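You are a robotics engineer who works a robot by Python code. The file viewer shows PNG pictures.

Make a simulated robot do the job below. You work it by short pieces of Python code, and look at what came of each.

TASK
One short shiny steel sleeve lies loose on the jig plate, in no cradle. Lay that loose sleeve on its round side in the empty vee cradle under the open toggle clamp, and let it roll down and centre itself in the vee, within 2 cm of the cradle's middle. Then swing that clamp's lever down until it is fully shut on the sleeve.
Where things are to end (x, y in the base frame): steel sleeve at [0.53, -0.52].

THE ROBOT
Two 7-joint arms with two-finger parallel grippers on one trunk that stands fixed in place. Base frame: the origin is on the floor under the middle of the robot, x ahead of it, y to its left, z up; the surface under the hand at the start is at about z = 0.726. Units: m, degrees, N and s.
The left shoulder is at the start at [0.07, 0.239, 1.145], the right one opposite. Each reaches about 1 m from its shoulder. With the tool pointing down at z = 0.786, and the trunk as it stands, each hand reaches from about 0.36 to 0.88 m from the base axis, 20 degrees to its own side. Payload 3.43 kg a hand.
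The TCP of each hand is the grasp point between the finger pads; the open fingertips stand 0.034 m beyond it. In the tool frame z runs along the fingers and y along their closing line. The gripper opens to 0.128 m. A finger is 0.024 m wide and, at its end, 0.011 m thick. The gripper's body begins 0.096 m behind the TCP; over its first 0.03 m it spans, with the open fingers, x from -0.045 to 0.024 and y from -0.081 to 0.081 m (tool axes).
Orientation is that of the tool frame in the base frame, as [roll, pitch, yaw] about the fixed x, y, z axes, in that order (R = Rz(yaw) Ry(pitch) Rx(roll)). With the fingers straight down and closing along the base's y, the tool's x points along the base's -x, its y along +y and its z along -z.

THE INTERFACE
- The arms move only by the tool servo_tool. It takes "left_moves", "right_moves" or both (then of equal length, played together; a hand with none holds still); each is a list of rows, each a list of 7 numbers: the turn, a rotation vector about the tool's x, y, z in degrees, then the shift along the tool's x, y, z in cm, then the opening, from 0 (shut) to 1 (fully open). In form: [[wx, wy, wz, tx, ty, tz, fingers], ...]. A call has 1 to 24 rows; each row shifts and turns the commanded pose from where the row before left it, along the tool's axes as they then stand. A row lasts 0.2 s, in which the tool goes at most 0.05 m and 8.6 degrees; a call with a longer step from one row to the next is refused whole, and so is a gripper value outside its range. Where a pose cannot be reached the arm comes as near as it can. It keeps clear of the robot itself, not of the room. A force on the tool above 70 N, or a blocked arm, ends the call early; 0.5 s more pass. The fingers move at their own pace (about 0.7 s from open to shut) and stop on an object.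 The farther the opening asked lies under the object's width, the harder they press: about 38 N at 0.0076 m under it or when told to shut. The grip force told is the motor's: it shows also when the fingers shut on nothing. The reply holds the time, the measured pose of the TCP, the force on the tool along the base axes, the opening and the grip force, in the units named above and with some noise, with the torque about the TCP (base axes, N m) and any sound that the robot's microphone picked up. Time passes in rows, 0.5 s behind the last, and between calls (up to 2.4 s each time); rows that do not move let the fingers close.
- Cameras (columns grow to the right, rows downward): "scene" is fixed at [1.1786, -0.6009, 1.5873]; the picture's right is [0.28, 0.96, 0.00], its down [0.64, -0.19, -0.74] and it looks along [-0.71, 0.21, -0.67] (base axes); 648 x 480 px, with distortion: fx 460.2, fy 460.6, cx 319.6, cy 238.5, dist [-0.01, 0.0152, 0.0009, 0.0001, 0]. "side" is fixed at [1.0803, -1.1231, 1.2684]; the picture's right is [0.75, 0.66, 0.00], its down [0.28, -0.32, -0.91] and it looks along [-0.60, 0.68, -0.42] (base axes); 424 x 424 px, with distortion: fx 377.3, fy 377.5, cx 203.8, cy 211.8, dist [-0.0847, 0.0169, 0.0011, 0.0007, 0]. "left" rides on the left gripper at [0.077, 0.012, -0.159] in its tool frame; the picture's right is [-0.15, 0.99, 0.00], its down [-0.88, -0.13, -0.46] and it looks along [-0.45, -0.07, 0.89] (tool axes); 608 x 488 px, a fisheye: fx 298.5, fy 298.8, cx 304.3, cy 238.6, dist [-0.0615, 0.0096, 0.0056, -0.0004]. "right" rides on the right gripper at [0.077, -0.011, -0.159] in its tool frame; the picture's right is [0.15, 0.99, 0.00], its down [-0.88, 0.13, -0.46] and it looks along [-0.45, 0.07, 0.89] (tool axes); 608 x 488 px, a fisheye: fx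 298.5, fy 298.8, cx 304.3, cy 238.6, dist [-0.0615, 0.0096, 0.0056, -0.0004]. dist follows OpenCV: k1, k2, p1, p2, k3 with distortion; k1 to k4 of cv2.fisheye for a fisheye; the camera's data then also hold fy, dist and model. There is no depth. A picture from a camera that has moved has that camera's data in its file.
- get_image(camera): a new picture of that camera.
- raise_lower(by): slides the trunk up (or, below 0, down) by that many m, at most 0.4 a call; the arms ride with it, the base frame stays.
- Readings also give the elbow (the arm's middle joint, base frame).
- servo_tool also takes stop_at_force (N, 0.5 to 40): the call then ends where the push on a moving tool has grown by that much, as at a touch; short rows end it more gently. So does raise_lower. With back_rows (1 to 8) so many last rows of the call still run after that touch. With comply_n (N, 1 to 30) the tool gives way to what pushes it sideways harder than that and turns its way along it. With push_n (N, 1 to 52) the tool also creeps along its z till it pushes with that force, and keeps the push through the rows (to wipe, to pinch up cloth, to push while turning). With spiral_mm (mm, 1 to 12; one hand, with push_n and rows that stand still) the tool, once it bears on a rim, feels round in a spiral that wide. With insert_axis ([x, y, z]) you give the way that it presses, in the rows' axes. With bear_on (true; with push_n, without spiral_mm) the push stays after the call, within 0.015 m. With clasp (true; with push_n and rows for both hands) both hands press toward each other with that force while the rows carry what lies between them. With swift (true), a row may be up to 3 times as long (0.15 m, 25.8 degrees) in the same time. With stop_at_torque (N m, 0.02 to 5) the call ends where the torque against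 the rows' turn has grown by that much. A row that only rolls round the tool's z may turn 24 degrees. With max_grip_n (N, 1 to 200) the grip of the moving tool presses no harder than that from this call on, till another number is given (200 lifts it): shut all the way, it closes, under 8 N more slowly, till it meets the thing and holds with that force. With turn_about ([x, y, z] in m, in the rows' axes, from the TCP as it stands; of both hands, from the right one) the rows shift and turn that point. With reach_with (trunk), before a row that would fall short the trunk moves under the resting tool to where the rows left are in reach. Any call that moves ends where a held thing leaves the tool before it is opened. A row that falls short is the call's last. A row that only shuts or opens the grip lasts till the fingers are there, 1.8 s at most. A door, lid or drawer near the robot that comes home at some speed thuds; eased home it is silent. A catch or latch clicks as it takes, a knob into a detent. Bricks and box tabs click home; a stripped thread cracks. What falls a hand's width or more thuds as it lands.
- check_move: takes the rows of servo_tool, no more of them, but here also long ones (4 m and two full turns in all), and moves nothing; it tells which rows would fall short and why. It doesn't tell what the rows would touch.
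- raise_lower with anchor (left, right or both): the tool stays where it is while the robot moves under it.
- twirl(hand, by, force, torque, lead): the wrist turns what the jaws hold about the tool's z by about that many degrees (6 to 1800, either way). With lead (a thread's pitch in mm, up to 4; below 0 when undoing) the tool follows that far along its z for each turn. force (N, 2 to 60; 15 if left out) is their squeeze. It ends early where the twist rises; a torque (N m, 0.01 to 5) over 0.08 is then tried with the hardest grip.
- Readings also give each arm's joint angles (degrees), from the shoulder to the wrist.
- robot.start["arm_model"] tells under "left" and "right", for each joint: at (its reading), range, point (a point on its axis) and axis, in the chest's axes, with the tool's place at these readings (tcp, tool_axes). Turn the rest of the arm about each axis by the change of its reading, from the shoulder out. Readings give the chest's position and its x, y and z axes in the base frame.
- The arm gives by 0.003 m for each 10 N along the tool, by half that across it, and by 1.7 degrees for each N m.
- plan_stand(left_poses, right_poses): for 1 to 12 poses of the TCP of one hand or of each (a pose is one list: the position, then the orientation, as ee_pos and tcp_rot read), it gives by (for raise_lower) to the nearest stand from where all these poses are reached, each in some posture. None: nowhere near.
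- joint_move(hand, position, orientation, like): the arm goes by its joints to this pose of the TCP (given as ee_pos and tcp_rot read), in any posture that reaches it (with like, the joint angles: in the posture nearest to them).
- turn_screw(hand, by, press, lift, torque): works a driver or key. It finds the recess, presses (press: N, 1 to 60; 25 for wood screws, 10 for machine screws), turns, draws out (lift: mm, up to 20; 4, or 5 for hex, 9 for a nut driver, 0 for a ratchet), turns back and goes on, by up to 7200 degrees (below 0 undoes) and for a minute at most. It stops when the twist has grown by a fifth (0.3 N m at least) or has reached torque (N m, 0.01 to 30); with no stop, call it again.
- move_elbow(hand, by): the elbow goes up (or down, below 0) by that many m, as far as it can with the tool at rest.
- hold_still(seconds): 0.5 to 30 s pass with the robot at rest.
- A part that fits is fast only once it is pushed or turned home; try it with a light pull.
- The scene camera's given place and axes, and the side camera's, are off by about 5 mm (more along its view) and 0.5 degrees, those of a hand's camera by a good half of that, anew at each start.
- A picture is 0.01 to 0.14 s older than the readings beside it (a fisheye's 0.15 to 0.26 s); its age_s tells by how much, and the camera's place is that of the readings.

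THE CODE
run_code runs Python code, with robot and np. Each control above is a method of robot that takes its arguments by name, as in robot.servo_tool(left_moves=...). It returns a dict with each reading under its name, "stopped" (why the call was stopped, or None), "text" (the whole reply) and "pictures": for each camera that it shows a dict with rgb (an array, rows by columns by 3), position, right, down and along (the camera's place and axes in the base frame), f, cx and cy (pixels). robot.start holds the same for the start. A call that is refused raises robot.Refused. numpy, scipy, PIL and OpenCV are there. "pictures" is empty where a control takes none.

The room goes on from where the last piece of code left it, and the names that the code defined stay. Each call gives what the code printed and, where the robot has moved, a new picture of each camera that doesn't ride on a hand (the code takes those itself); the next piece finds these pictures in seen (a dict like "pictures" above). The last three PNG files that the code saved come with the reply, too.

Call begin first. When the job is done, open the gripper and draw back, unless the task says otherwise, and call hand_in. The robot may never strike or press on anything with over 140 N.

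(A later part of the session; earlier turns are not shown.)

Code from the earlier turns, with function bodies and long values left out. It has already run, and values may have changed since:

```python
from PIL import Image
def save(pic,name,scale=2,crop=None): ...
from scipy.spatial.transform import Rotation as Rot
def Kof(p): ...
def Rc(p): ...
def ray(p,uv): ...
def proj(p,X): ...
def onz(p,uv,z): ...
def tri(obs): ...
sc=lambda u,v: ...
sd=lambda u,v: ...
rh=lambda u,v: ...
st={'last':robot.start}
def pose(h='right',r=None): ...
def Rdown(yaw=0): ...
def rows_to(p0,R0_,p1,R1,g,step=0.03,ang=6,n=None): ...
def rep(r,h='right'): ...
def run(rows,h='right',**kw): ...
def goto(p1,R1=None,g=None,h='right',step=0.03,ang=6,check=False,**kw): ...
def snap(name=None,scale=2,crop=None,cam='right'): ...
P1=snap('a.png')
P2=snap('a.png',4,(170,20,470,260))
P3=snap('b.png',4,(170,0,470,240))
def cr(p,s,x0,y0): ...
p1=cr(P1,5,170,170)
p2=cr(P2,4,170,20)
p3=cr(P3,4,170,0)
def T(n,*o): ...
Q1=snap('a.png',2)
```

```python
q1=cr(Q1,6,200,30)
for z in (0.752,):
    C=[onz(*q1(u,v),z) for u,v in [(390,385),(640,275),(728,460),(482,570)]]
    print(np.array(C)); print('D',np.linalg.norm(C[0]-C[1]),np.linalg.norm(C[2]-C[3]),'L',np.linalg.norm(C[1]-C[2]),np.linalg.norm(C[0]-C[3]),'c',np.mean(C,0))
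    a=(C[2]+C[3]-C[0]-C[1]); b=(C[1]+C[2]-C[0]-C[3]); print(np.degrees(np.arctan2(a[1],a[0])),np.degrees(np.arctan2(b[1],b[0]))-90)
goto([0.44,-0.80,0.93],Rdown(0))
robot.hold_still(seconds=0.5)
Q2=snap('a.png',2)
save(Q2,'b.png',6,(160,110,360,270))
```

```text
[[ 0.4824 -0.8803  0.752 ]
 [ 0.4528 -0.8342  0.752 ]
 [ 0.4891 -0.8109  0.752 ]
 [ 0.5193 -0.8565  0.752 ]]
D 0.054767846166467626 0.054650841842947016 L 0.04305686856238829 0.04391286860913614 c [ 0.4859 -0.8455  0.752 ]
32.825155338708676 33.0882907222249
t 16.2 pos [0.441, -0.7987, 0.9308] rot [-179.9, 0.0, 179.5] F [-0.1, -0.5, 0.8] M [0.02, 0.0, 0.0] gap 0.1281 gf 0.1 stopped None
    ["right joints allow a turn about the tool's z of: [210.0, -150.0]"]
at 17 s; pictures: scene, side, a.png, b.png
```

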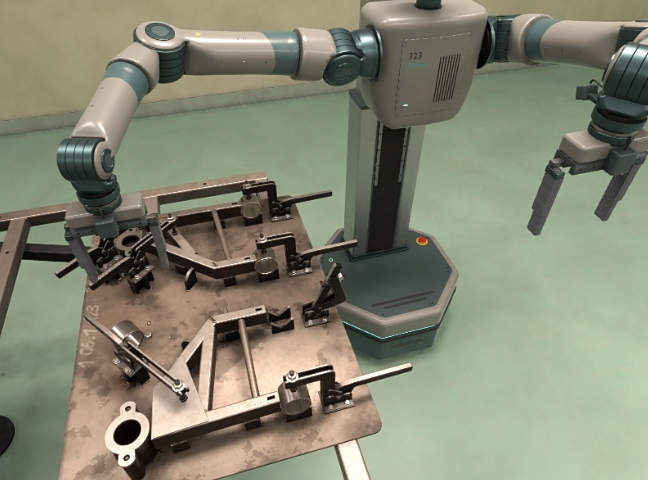

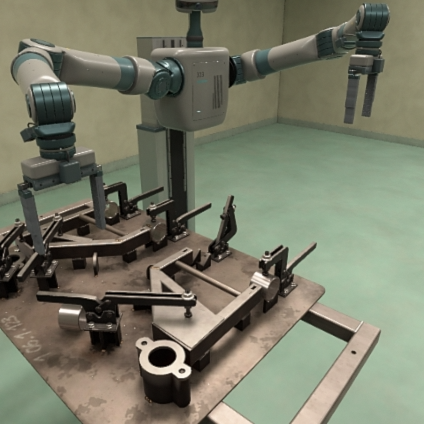

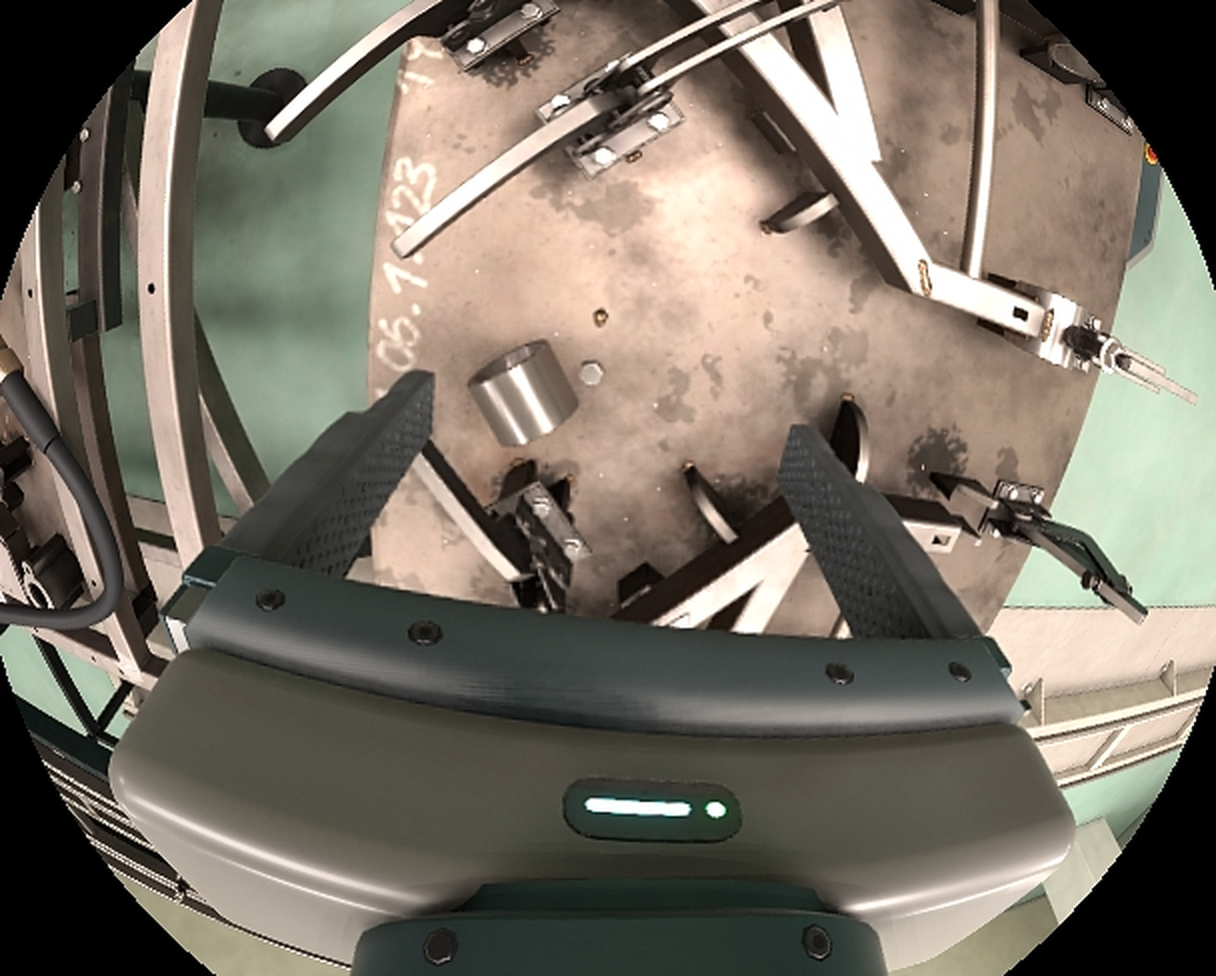

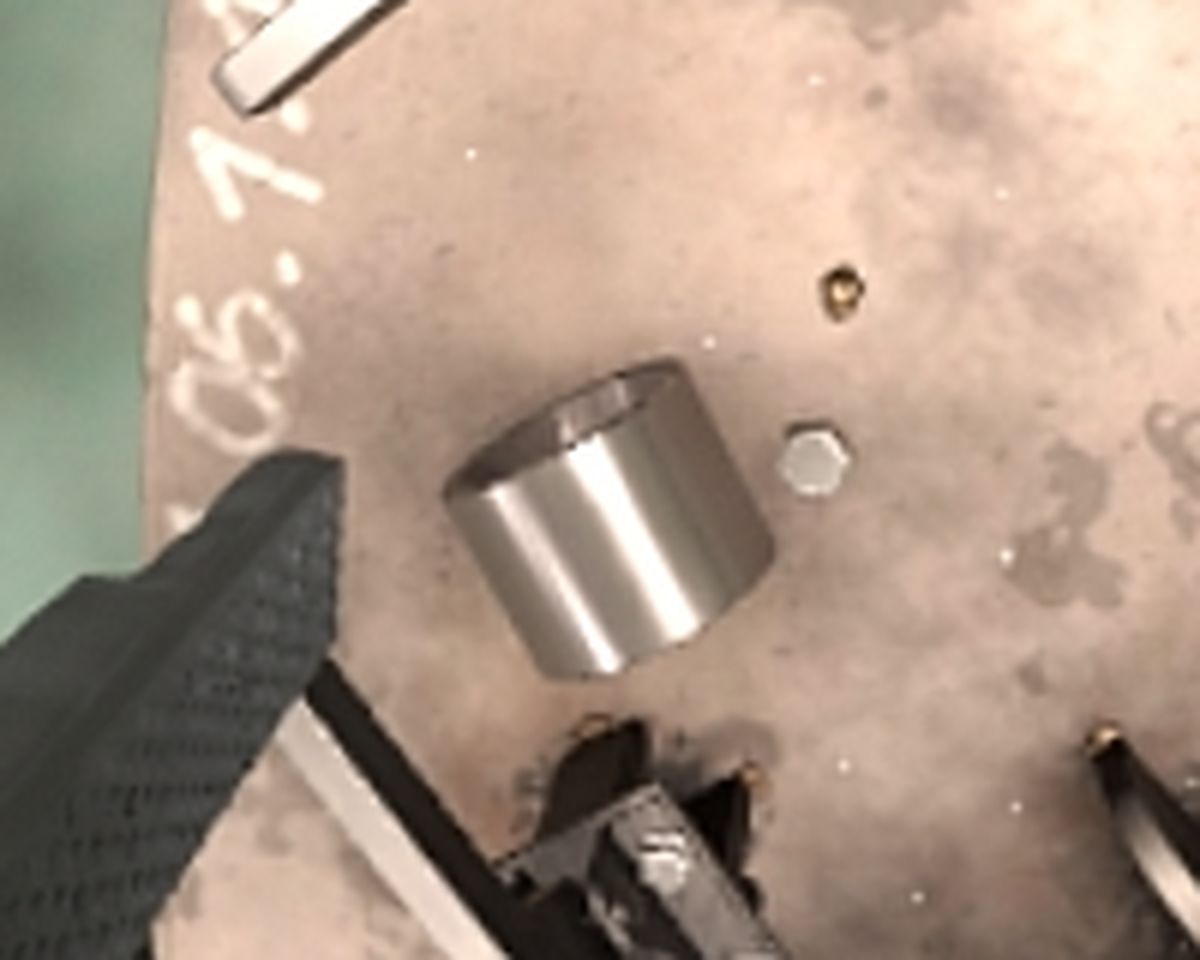

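```python
q2=cr(Q2,6,160,110); q1f=cr(Q1,2,0,0); q2f=cr(Q2,2,0,0)
C=[T('c',q1(*a),q2(*b)) for a,b in [((390,385),(443,494)),((640,275),(683,360)),((728,460),(775,548)),((482,570),(545,672))]]
print(np.mean(C,0))
T('nut',q1(755,403),q2(815,460))
T('spot',q1(782,250),q2(842,291))
T('speck',q1(424,118),q2(471,154))
T('speck',q1(1113,177),q2(1001,193))
T('speck',q1(938,514),q2(1005,555))
T('ped corner',q1(607,660),q2(658,785))
T('ped bolt',q1(618,736),q2(662,858))
T('ped weld',q1(517,682),q2(594,722))
T('ped weld2',q1(678,740),q2(750,773))
T('lever tip',q1(185,332),rh(156,256),sc(137,437),sd(113,428))
T('lever root',q1(535,888),q2f(513,577))
T('other lever tip',q1f(493,19),q2f(397,246))
```

```text
c [ 0.4824 -0.8798  0.7565] [[-0.1, -0.0], [0.1, 0.0]]
c [ 0.4522 -0.8348  0.7455] [[-0.4, -0.1], [0.4, 0.1]]
c [ 0.489  -0.8114  0.7468] [[-0.6, -0.2], [0.6, 0.2]]
c [ 0.5188 -0.8562  0.7559] [[-0.0, -0.0], [0.0, 0.0]]
[ 0.4856 -0.8455  0.7512]
nut [ 0.4758 -0.806   0.725 ] [[-0.3, -0.1], [0.3, 0.1]]
spot [ 0.4393 -0.8054  0.7198] [[-0.2, -0.1], [0.2, 0.1]]
speck [ 0.4186 -0.887   0.719 ] [[-0.4, -0.1], [0.4, 0.1]]
speck [ 0.4113 -0.7673  0.7879] [[-12.3, -8.4], [13.2, 8.9]]
speck [ 0.4934 -0.7615  0.7192] [[-0.2, -0.1], [0.2, 0.1]]
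ped corner [ 0.5312 -0.829   0.7758] [[-0.2, -0.1], [0.2, 0.0]]
ped bolt [ 0.5446 -0.8256  0.7814] [[-0.9, -0.3], [0.8, 0.3]]
ped weld [ 0.5473 -0.8482  0.7188] [[-0.6, -0.2], [0.6, 0.2]]
ped weld2 [ 0.5555 -0.8106  0.7185] [[-0.6, -0.2], [0.6, 0.2]]
lever tip [ 0.4731 -0.9009  0.8365] [[2.4, -2.4], [-2.0, -0.1], [-1.3, 0.2], [2.4, 1.0]]
lever root [ 0.5633 -0.8355  0.8301] [[0.1, 0.0], [-0.0, -0.0]]
other lever tip [ 0.3928 -0.9024  0.8302] [[-0.8, -0.3], [0.9, 0.2]]
at 17 s; pictures: none, as the robot has not moved
```

```python
from PIL import ImageDraw
def overlay(p,name,scale,crop,polys):
    x0,y0,x1,y1=crop
    im=Image.fromarray(np.asarray(p['rgb'][y0:y1,x0:x1],dtype=np.uint8)).resize((int((x1-x0)*scale),int((y1-y0)*scale)),Image.LANCZOS)
    d=ImageDraw.Draw(im)
    for P,col in polys:
        u=(proj(p,P)-[x0,y0]+.5)*scale-.5
        if len(u)==1: d.ellipse([u[0,0]-3,u[0,1]-3,u[0,0]+3,u[0,1]+3],outline=col)
        else: d.line([tuple(x) for x in u],fill=col,width=1)
    im.save(name)
def cyl(c,ang,r=0.0274,L=0.0435,col='lime'):
    a=np.array([np.cos(np.radians(ang)),np.sin(np.radians(ang)),0]);b=np.array([-a[1],a[0],0]);t=np.linspace(0,2*np.pi,50)[:,None]
    return [(np.array(c)+s*a*L/2+r*(np.cos(t)*b+np.sin(t)*np.array([0,0,1])),col) for s in(-1,1)]
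def fingers(r=None,col='red'):
    r=r or st['last'];p,R=pose('right',r);g=r['right_finger_gap']/2
    return [(p+R.apply([[-.012,s*g,0],[-.012,s*g,.034],[.012,s*g,.034],[.012,s*g,0]]),col) for s in(-1,1)]
def settle(t=0.5):
    r=robot.hold_still(seconds=t);st['last']=r;rep(r);return r
SC=np.array([0.4857,-0.8455,0.752])
goto([SC[0],SC[1],0.91],Rdown(-57),g=0.5,check=True)
goto([SC[0],SC[1],0.91],Rdown(-57),g=0.5)
settle()
Q3=snap('a.png',2)
overlay(Q3,'b.png',5,(190,100,430,300),cyl(SC,33)+fingers())
```

```text
every row is in reach
t 20.0 pos [0.4848, -0.8465, 0.9115] rot [179.6, 0.0, 123.2] F [-0.6, 0.5, 0.6] M [0.02, 0.01, -0.02] gap 0.0641 gf 0.0 stopped None
    ["right joints allow a turn about the tool's z of: [160.0, -190.0]"]
t 20.5 pos [0.4849, -0.8464, 0.9116] rot [179.6, 0.0, 123.2] F [0.4, 0.0, -0.1] M [0.02, 0.0, 0.0] gap 0.0641 gf 0.0 stopped None
at 20 s; pictures: scene, side, a.png, b.png
```

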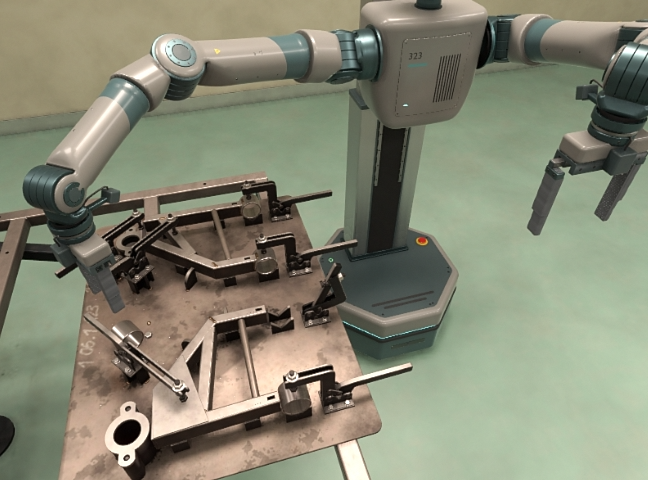

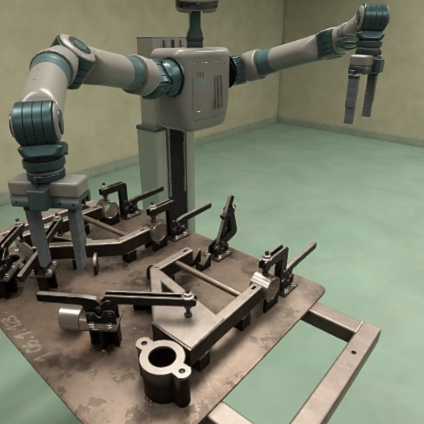

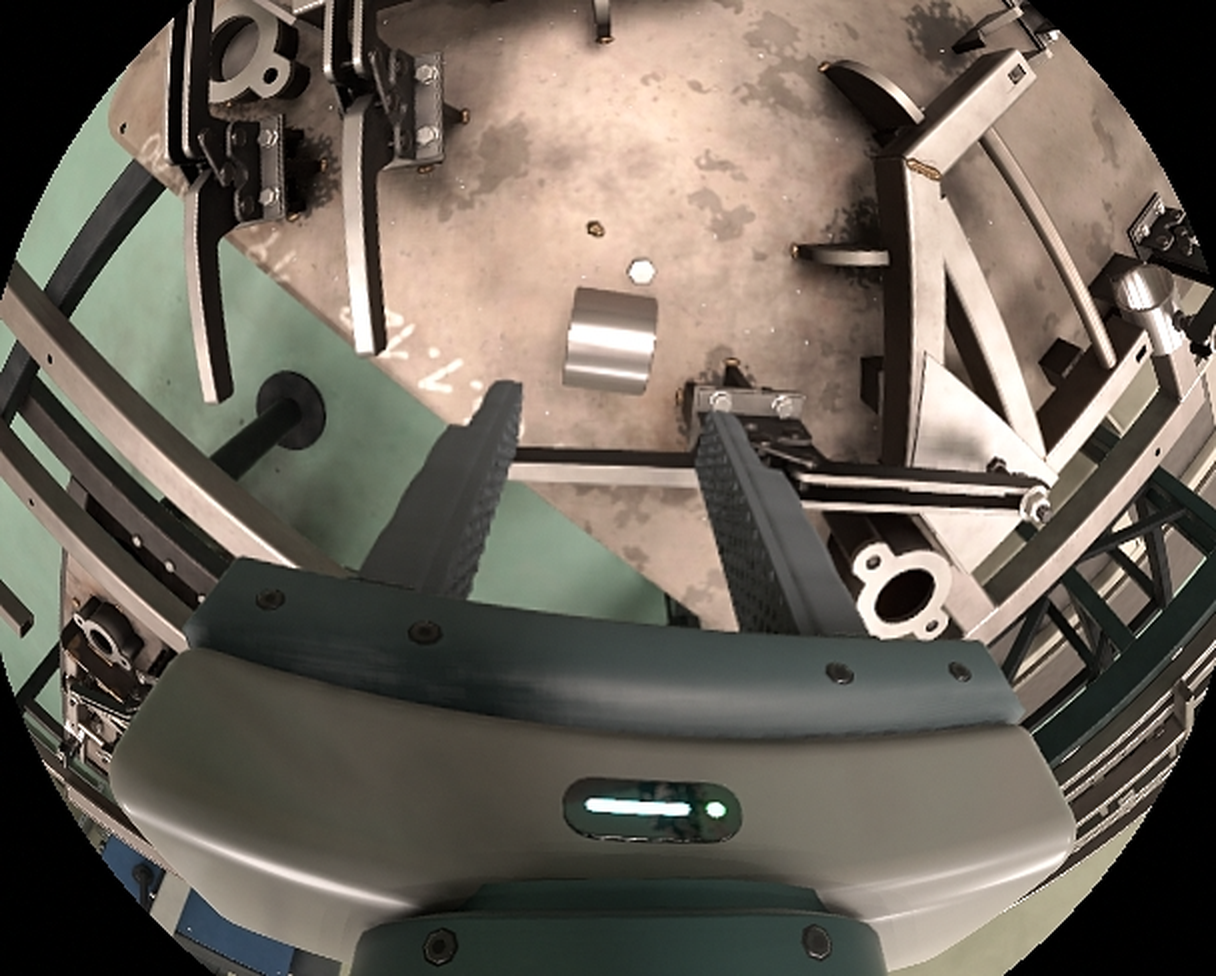

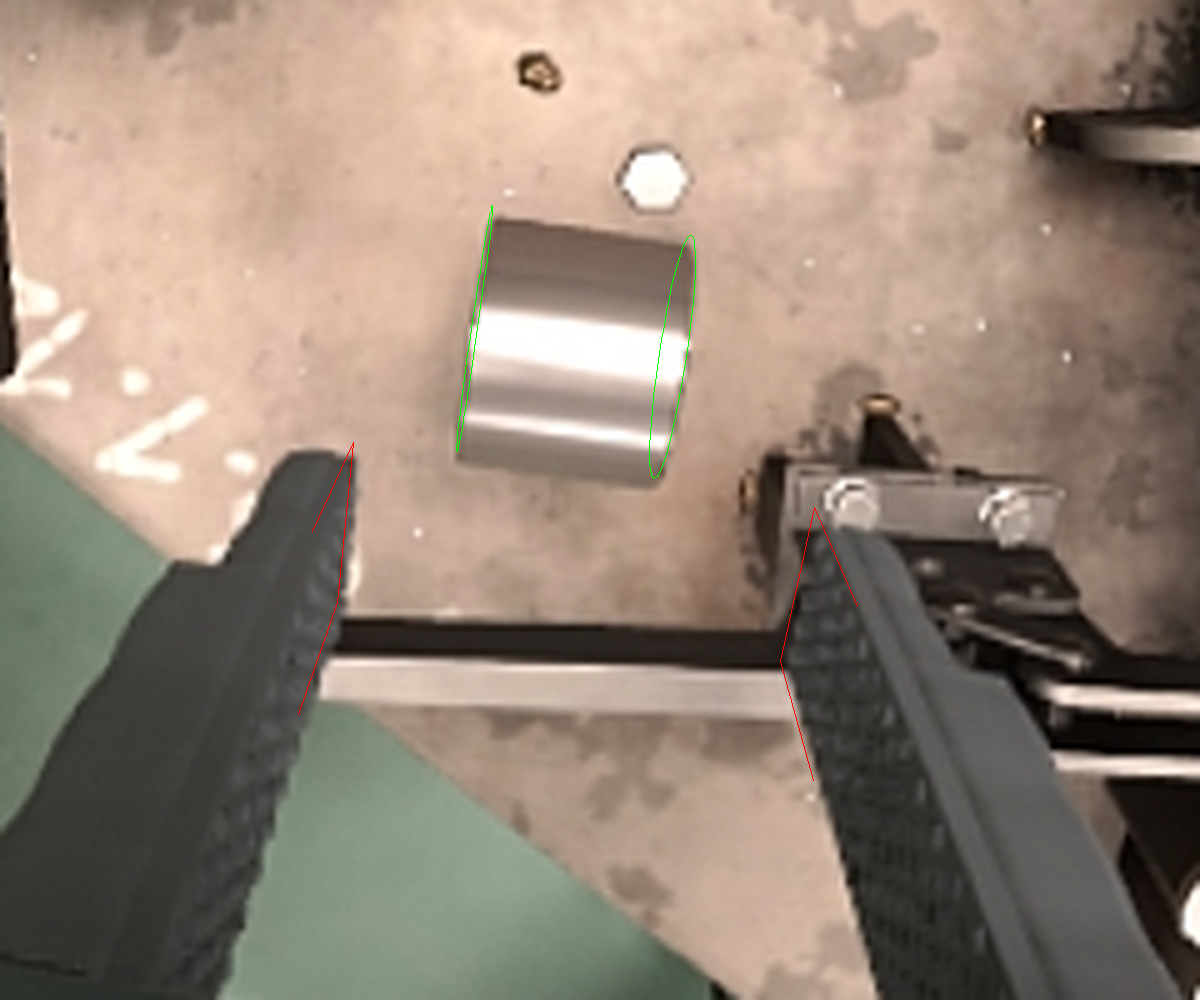

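```python
goto([SC[0],SC[1],0.83],Rdown(-57),g=0.46,step=0.015,stop_at_force=6)
settle()
Q4=snap('a.png',2)
overlay(Q4,'b.png',5,(190,100,430,300),cyl(SC,33)+fingers())
```

```text
t 24.4 pos [0.4858, -0.8476, 0.8281] rot [-179.8, 0.0, 123.3] F [-0.8, 0.2, -0.5] M [0.01, 0.01, -0.01] gap 0.059 gf 0.0 stopped None
    ["right joints allow a turn about the tool's z of: [160.0, -180.0]"]
t 24.9 pos [0.4862, -0.8472, 0.8282] rot [-179.8, 0.0, 123.3] F [0.8, -0.4, -0.4] M [-0.02, 0.01, -0.03] gap 0.059 gf 0.0 stopped None
at 25 s; pictures: scene, side, a.png, b.png
```

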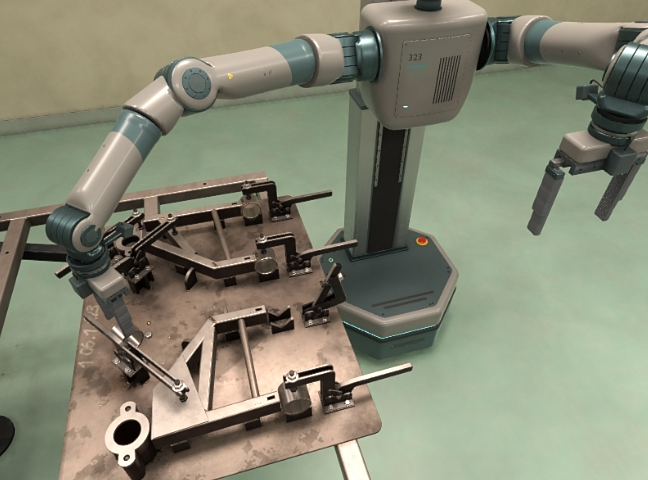

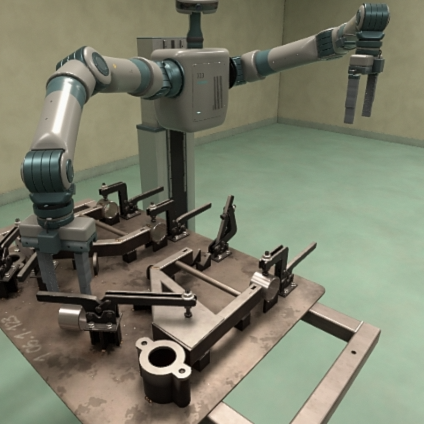

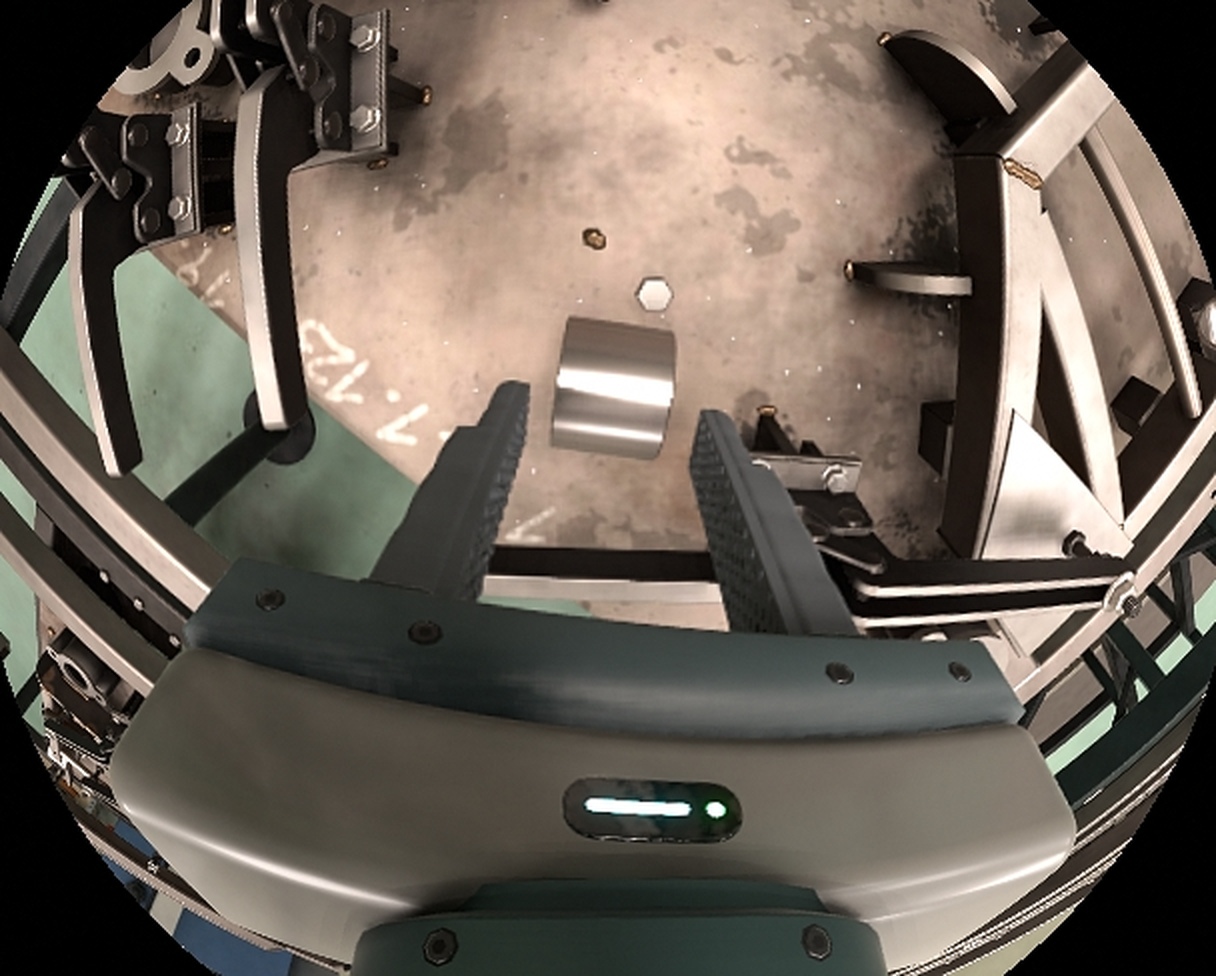

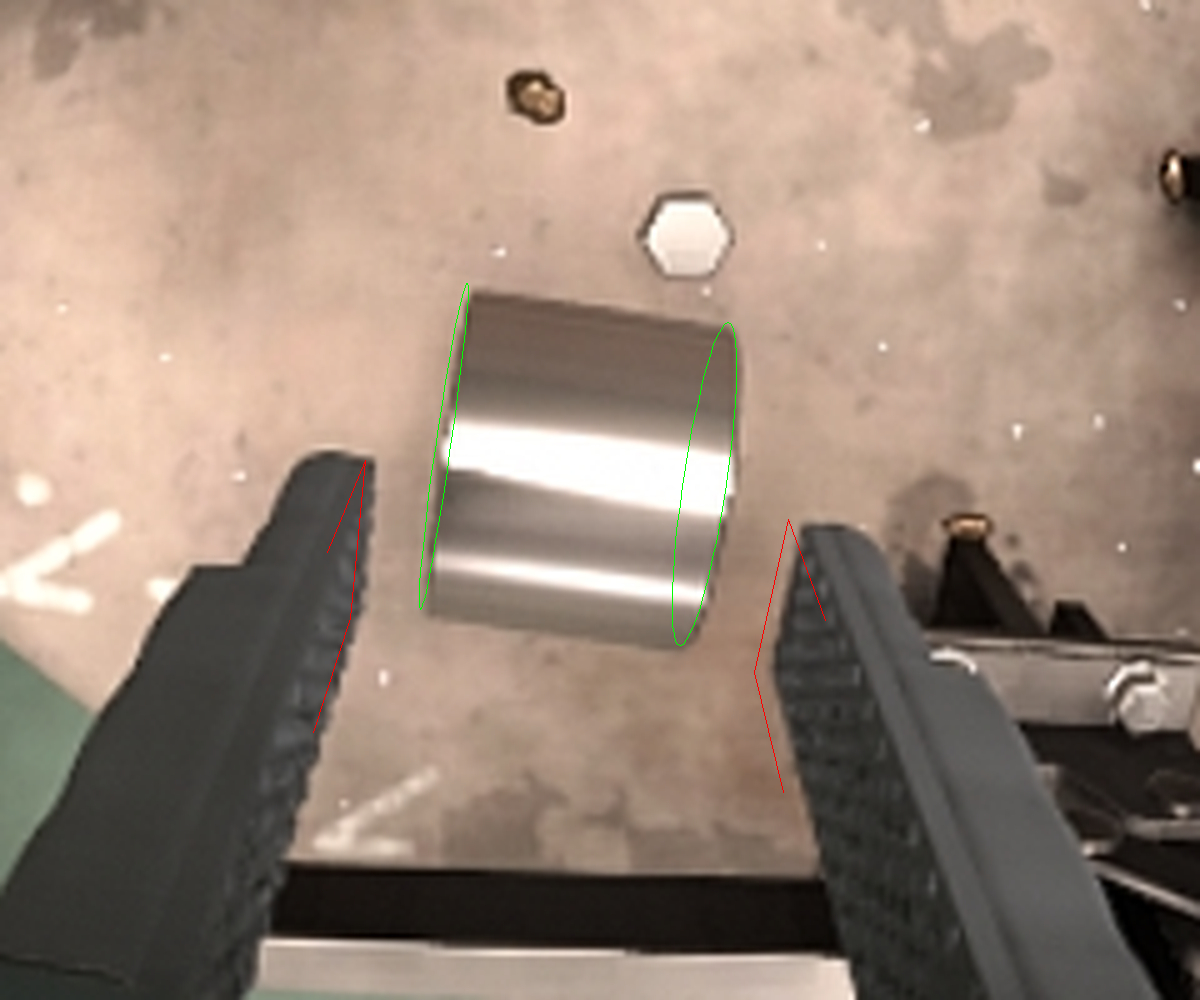

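```python
goto([SC[0],SC[1],0.775],Rdown(-57),g=0.46,step=0.01,stop_at_force=5)
settle()
Q5=snap('a.png',2)
overlay(Q5,'b.png',5,(190,120,430,320),cyl(SC,33)+fingers())
```

```text
t 26.0 pos [0.4828, -0.8439, 0.815] rot [179.9, 0.3, 123.1] F [0.4, 1.0, -0.6] M [0.01, 0.0, 0.0] gap 0.059 gf 0.0 stopped None
    ['right hand out of reach, approached as far as the arm can: row 3 (row 3: joint 1, 5 at its end (1 is at the shoulder); short by 0.01 m and 0.0 degrees)', "right joints allow a turn about the tool's z of: [160.0, -190.0]"]
t 26.5 pos [0.4827, -0.844, 0.8149] rot [179.9, 0.3, 123.1] F [-0.4, 0.5, 0.0] M [0.0, -0.04, 0.02] gap 0.059 gf 0.1 stopped None
at 26 s; pictures: scene, side, a.png, b.png
```

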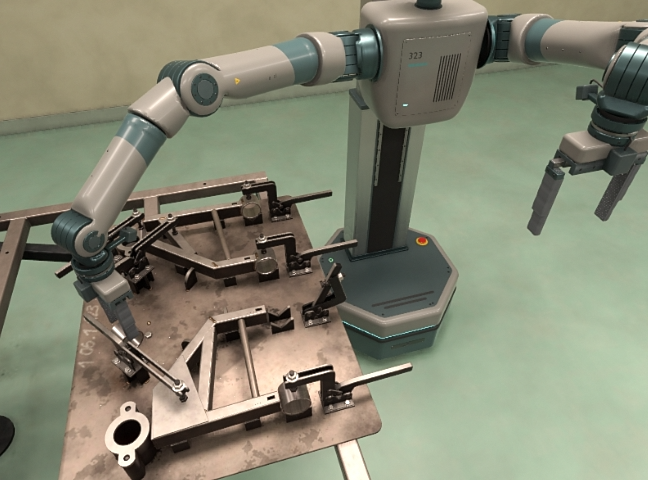

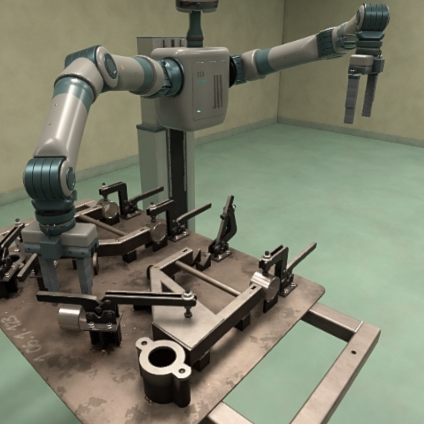

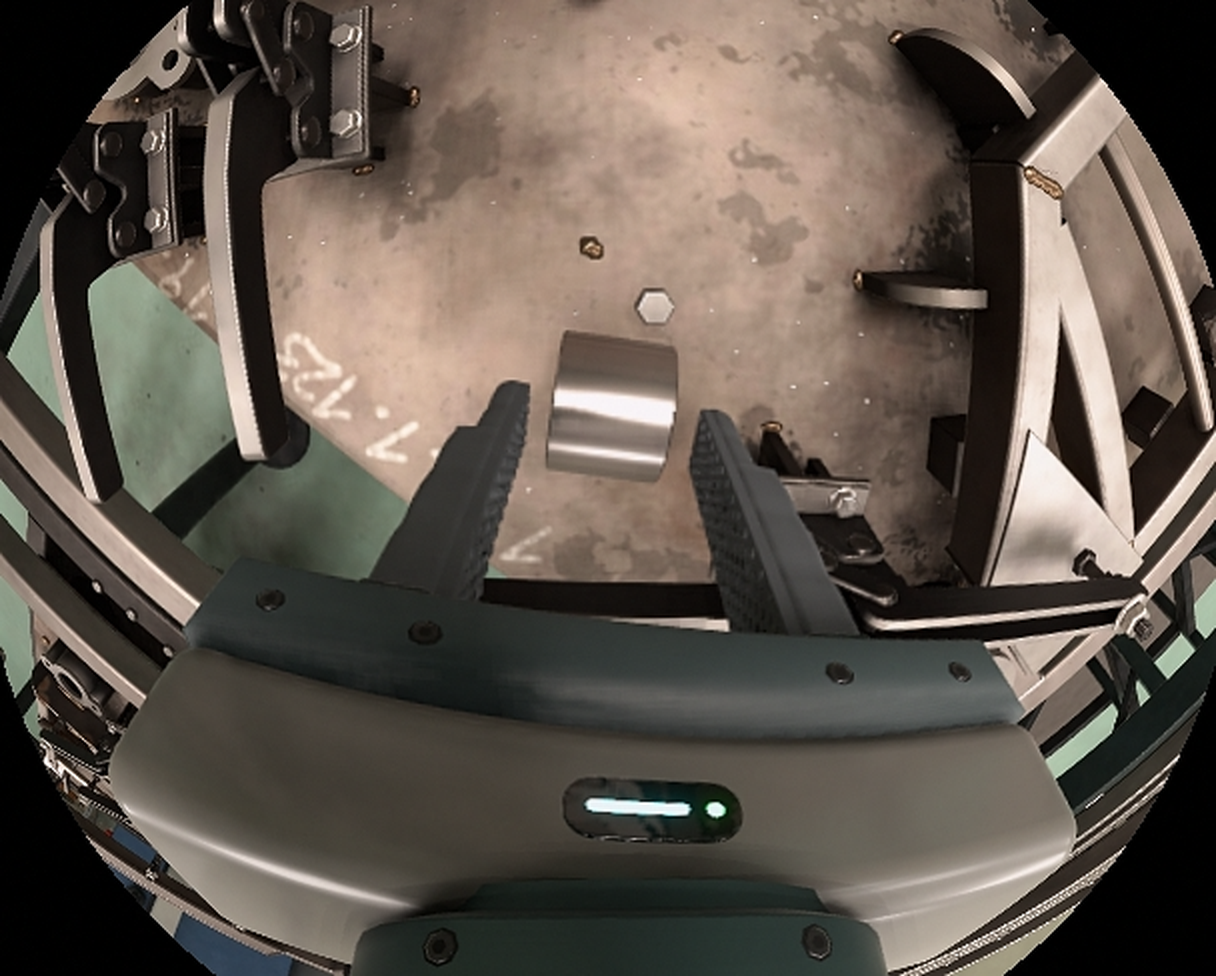

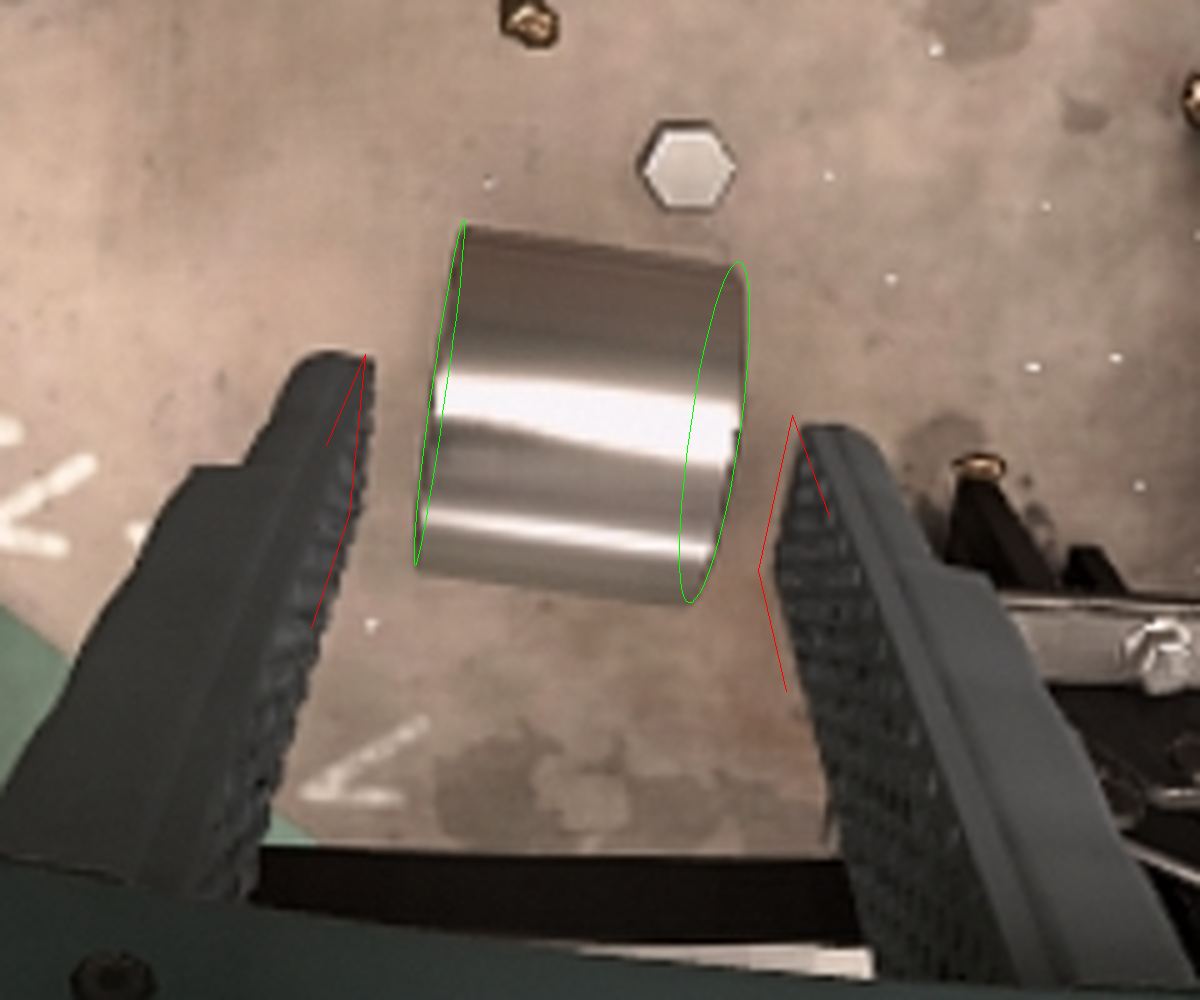

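```python
goto([SC[0]-0.001,SC[1]+0.001,0.88],Rdown(-57),g=0.46,step=0.015)
print(st['last']['right_joint angles'], st['last']['chest position'],st['last']['right_elbow'])
am=robot.start['arm_model']['right']; print(am)
def P6(p,R): return [float(x) for x in list(p)+list(R.as_euler('xyz',degrees=True))]
print(robot.plan_stand(right_poses=[P6([SC[0],SC[1],0.76],Rdown(-57)),P6([SC[0],SC[1],0.93],Rdown(-57)),P6([.529,-.51,0.79],Rdown(-90))]))
goto([SC[0],SC[1],0.77],Rdown(-57),check=True)
```

```text
t 28.0 pos [0.4855, -0.8425, 0.8802] rot [179.9, 0.4, 123.1] F [-0.2, 0.2, 0.8] M [0.0, 0.01, 0.01] gap 0.059 gf 0.0 stopped None
    ["right joints allow a turn about the tool's z of: [160.0, -190.0]"]
[-53.3, 116.7, 3.2, 47.9, 141.0, -66.5, 17.7] [0.004, -0.003, 1.1384] [0.2436, -0.621, 1.2264]
{'at': [-22.11, 117.39, 15.88, 99.73, 113.82, -77.9, 16.3], 'range': [[-66.0, 170.0], [-23.0, 147.0], [-147.0, 147.0], [2.0, 144.0], [-164.0, 164.0], [-115.0, 115.0], [-172.0, 172.0]], 'point': [[0.0654, -0.1609, 0.001], [0.0654, -0.237, 0.0011], [0.0874, -0.351, 0.0562], [0.1709, -0.613, 0.1804], [0.2831, -0.6113, 0.1715], [0.4983, -0.5487, 0.1249], [0.4987, -0.5488, 0.0699]], 'axis': [[0.0, -1.0, 0.0021], [-0.9279, 0.0008, 0.3727], [0.1715, -0.887, 0.4287], [0.0644, 0.4443, 0.8936], [0.94, 0.2737, -0.2038], [0.2806, -0.9598, 0.005], [0.007, -0.0031, -1.0]], 'slides': [False, False, False, False, False, False, False], 'tcp': [0.4999, -0.5494, -0.1111], 'tool_axes': [[-1.0, 0.0001, -0.007], [0.0001, 1.0, -0.0031], [0.007, -0.0031, -1.0]]}
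{'stopped': None, 'text': 'by: None', 'by': None, 'pictures': {}}
right hand would fall short: row 3, 4 (row 3: joint 1, 5 at its end (1 is at the shoulder); short by 0.02 m and 0.0 degrees; another posture of the arm reaches the last pose; with reach_with the robot looks for a place from which the rows are in reach)
at 28 s; pictures: scene, side
```

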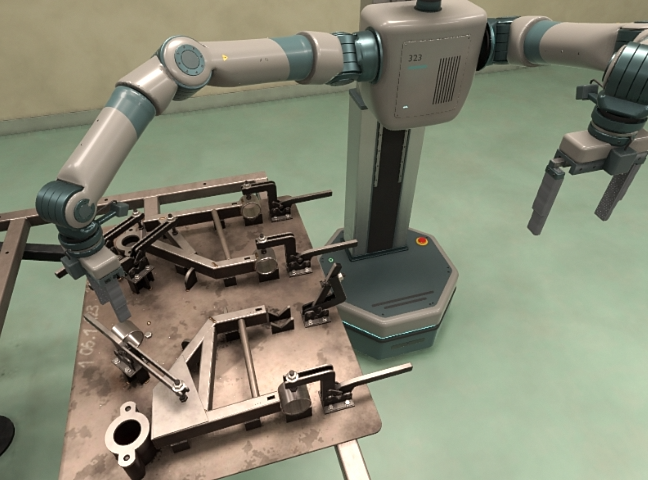

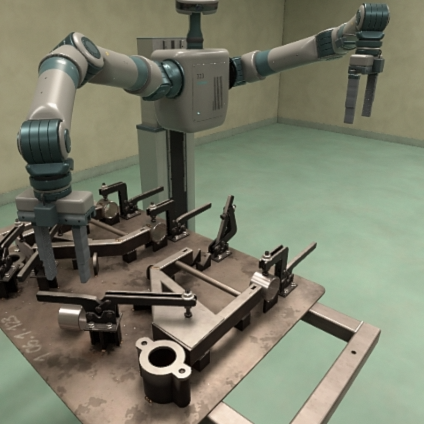

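```python
r=robot.raise_lower(by=-0.12,anchor='right'); st['last']=r; rep(r)
print(r['right_joint angles'], r['chest position'],r['right_elbow'],r['left_ee_pos'])
goto([SC[0],SC[1],0.77],Rdown(-57),check=True,step=0.01)
```

```text
t 30.6 pos [0.4863, -0.8432, 0.8816] rot [179.9, 0.4, 123.1] F [-0.2, -0.8, -0.5] M [-0.05, 0.01, -0.04] gap 0.059 gf 0.1 stopped None
[-40.9, 119.6, 0.5, 44.6, 137.5, -78.5, 17.9] [0.0055, -0.0027, 1.0222] [0.2314, -0.6096, 1.1595] [0.7013, -0.0165, 0.9714]
every row is in reach
at 31 s; pictures: scene, side
```

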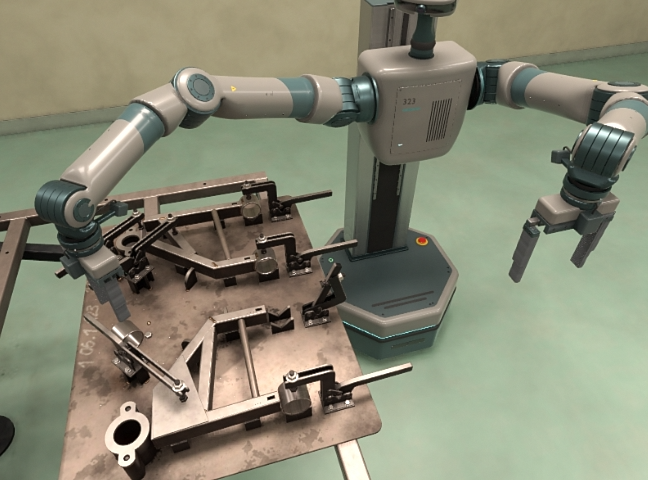

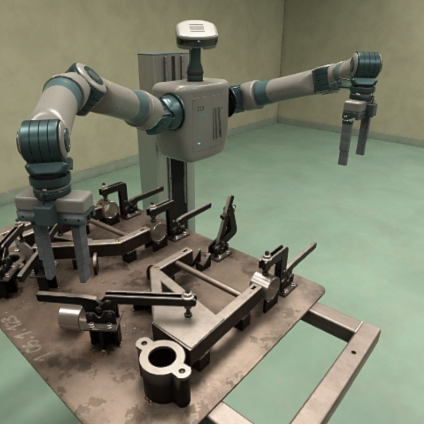

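```python
GP=np.array([0.4847,-0.8458])
goto([*GP,0.825],Rdown(-57),g=0.46,step=0.01,stop_at_force=5)
r=goto([*GP,0.775],Rdown(-57),g=0.46,step=0.01,stop_at_force=5)
settle()
Q5=snap('a.png',2)
overlay(Q5,'b.png',5,(190,130,430,330),cyl(SC,33)+fingers())
```

```text
t 33.4 pos [0.4835, -0.8445, 0.8251] rot [-179.6, -0.4, 122.9] F [0.0, 0.2, -0.4] M [0.0, -0.01, -0.01] gap 0.059 gf 0.1 stopped None
    ["right joints allow a turn about the tool's z of: [160.0, -190.0]"]
t 36.0 pos [0.4844, -0.8467, 0.7753] rot [-179.9, 0.0, 122.7] F [0.8, 0.5, -0.7] M [-0.01, 0.0, -0.02] gap 0.059 gf 0.0 stopped None
    ["right joints allow a turn about the tool's z of: [160.0, -190.0]"]
t 36.5 pos [0.4852, -0.846, 0.775] rot [-179.9, -0.1, 122.7] F [0.7, -0.6, 0.7] M [0.02, 0.03, 0.01] gap 0.059 gf 0.0 stopped None
at 37 s; pictures: scene, side, a.png, b.png
```

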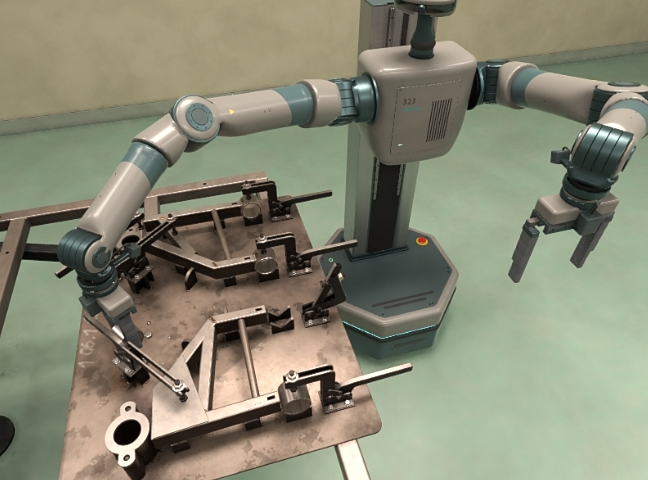

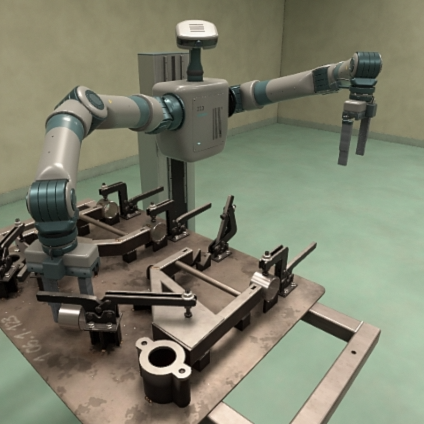

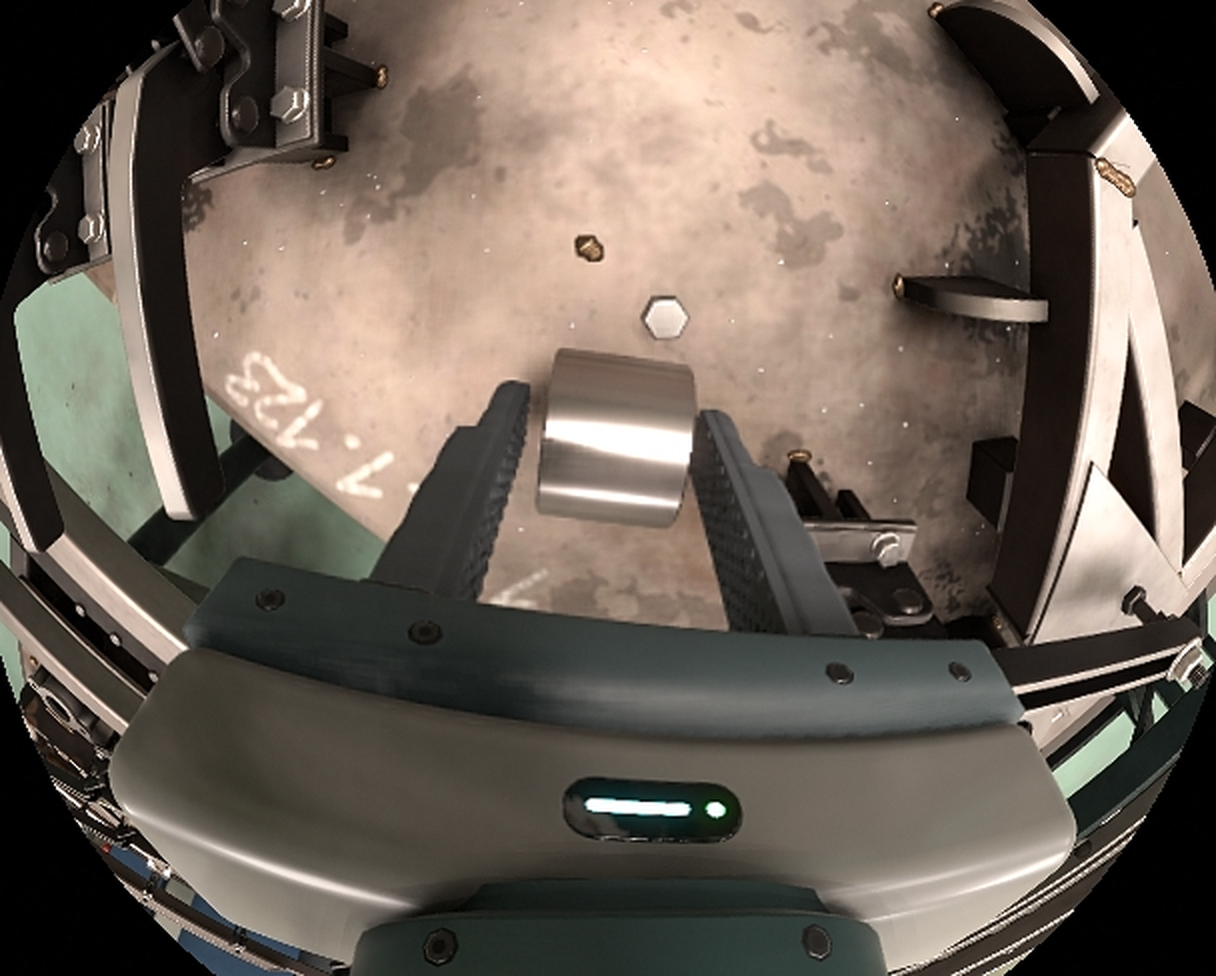

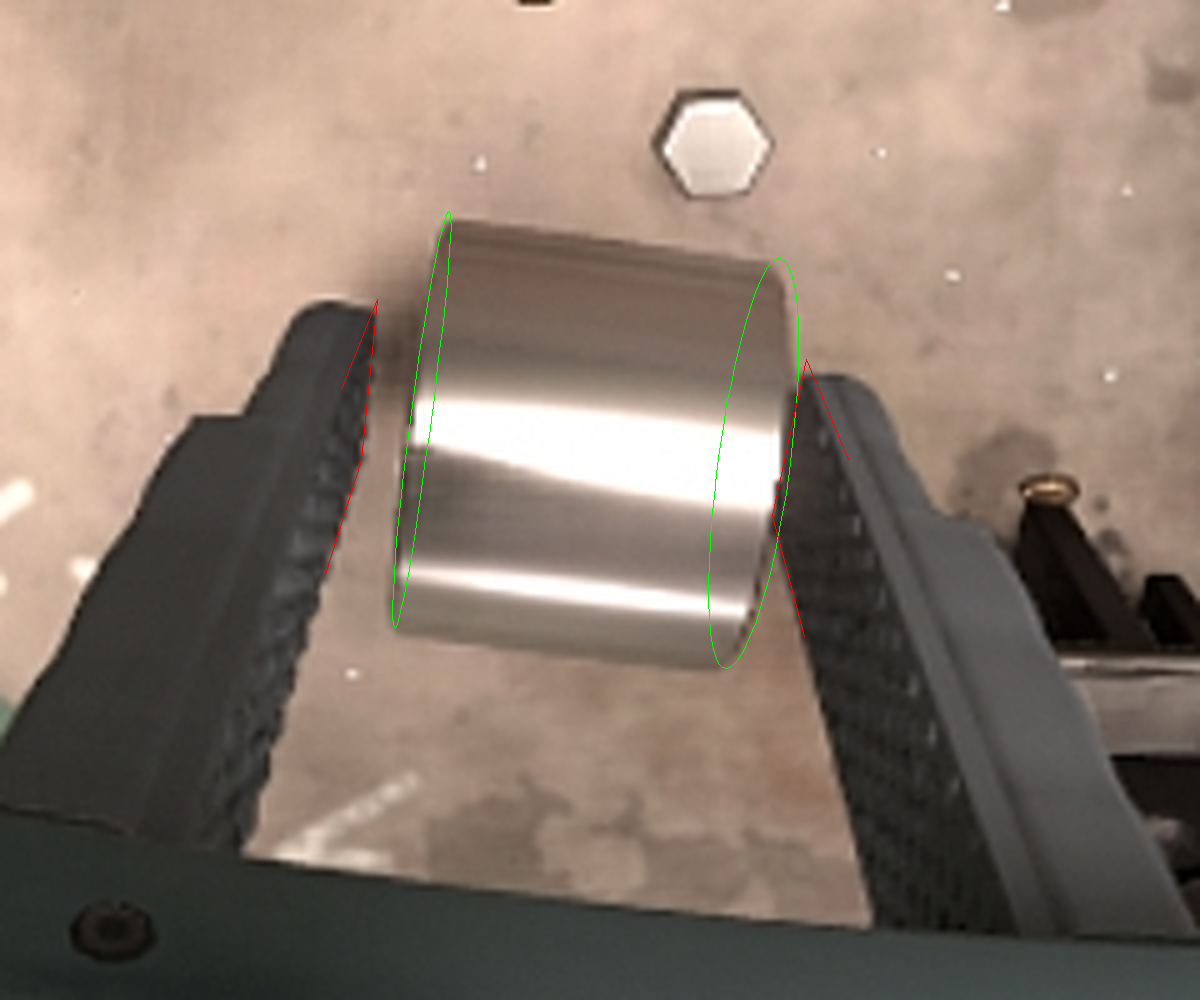

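```python
r=run([[0,0,0,0,0,0,0.0]]+[[0,0,0,0,0,0,0.0]]*3,max_grip_n=25)
r=settle(1.0)
pg,Rg=pose()
Q6=snap()
goto([pg[0],pg[1],pg[2]+0.03],None,g=0,step=0.006,stop_at_force=10)
settle(1.0)
Q7=snap('a.png',2)
p,R=pose()
overlay(Q7,'b.png',5,(190,130,430,330),cyl(SC+p-pg,33)+fingers())
```

```text
t 38.1 pos [0.4849, -0.8459, 0.775] rot [179.8, 0.0, 122.8] F [-0.5, 0.4, 0.1] M [-0.03, 0.02, 0.01] gap 0.0442 gf 23.7 stopped None
    ["right joints allow a turn about the tool's z of: [160.0, -190.0]"]
t 39.1 pos [0.4849, -0.8459, 0.775] rot [179.8, 0.0, 122.7] F [-0.3, 0.4, -0.1] M [-0.02, 0.0, 0.01] gap 0.0442 gf 23.6 stopped None
t 40.8 pos [0.4846, -0.8465, 0.8043] rot [179.8, 0.0, 122.8] F [0.1, 0.4, -2.3] M [-0.01, -0.02, 0.01] gap 0.0442 gf 22.8 stopped None
    ["right joints allow a turn about the tool's z of: [160.0, -190.0]"]
t 41.8 pos [0.4848, -0.8465, 0.8043] rot [179.7, 0.0, 122.8] F [0.2, 1.3, -2.5] M [0.03, -0.01, 0.0] gap 0.0442 gf 23.4 stopped None
at 42 s; pictures: scene, side, a.png, b.png
```

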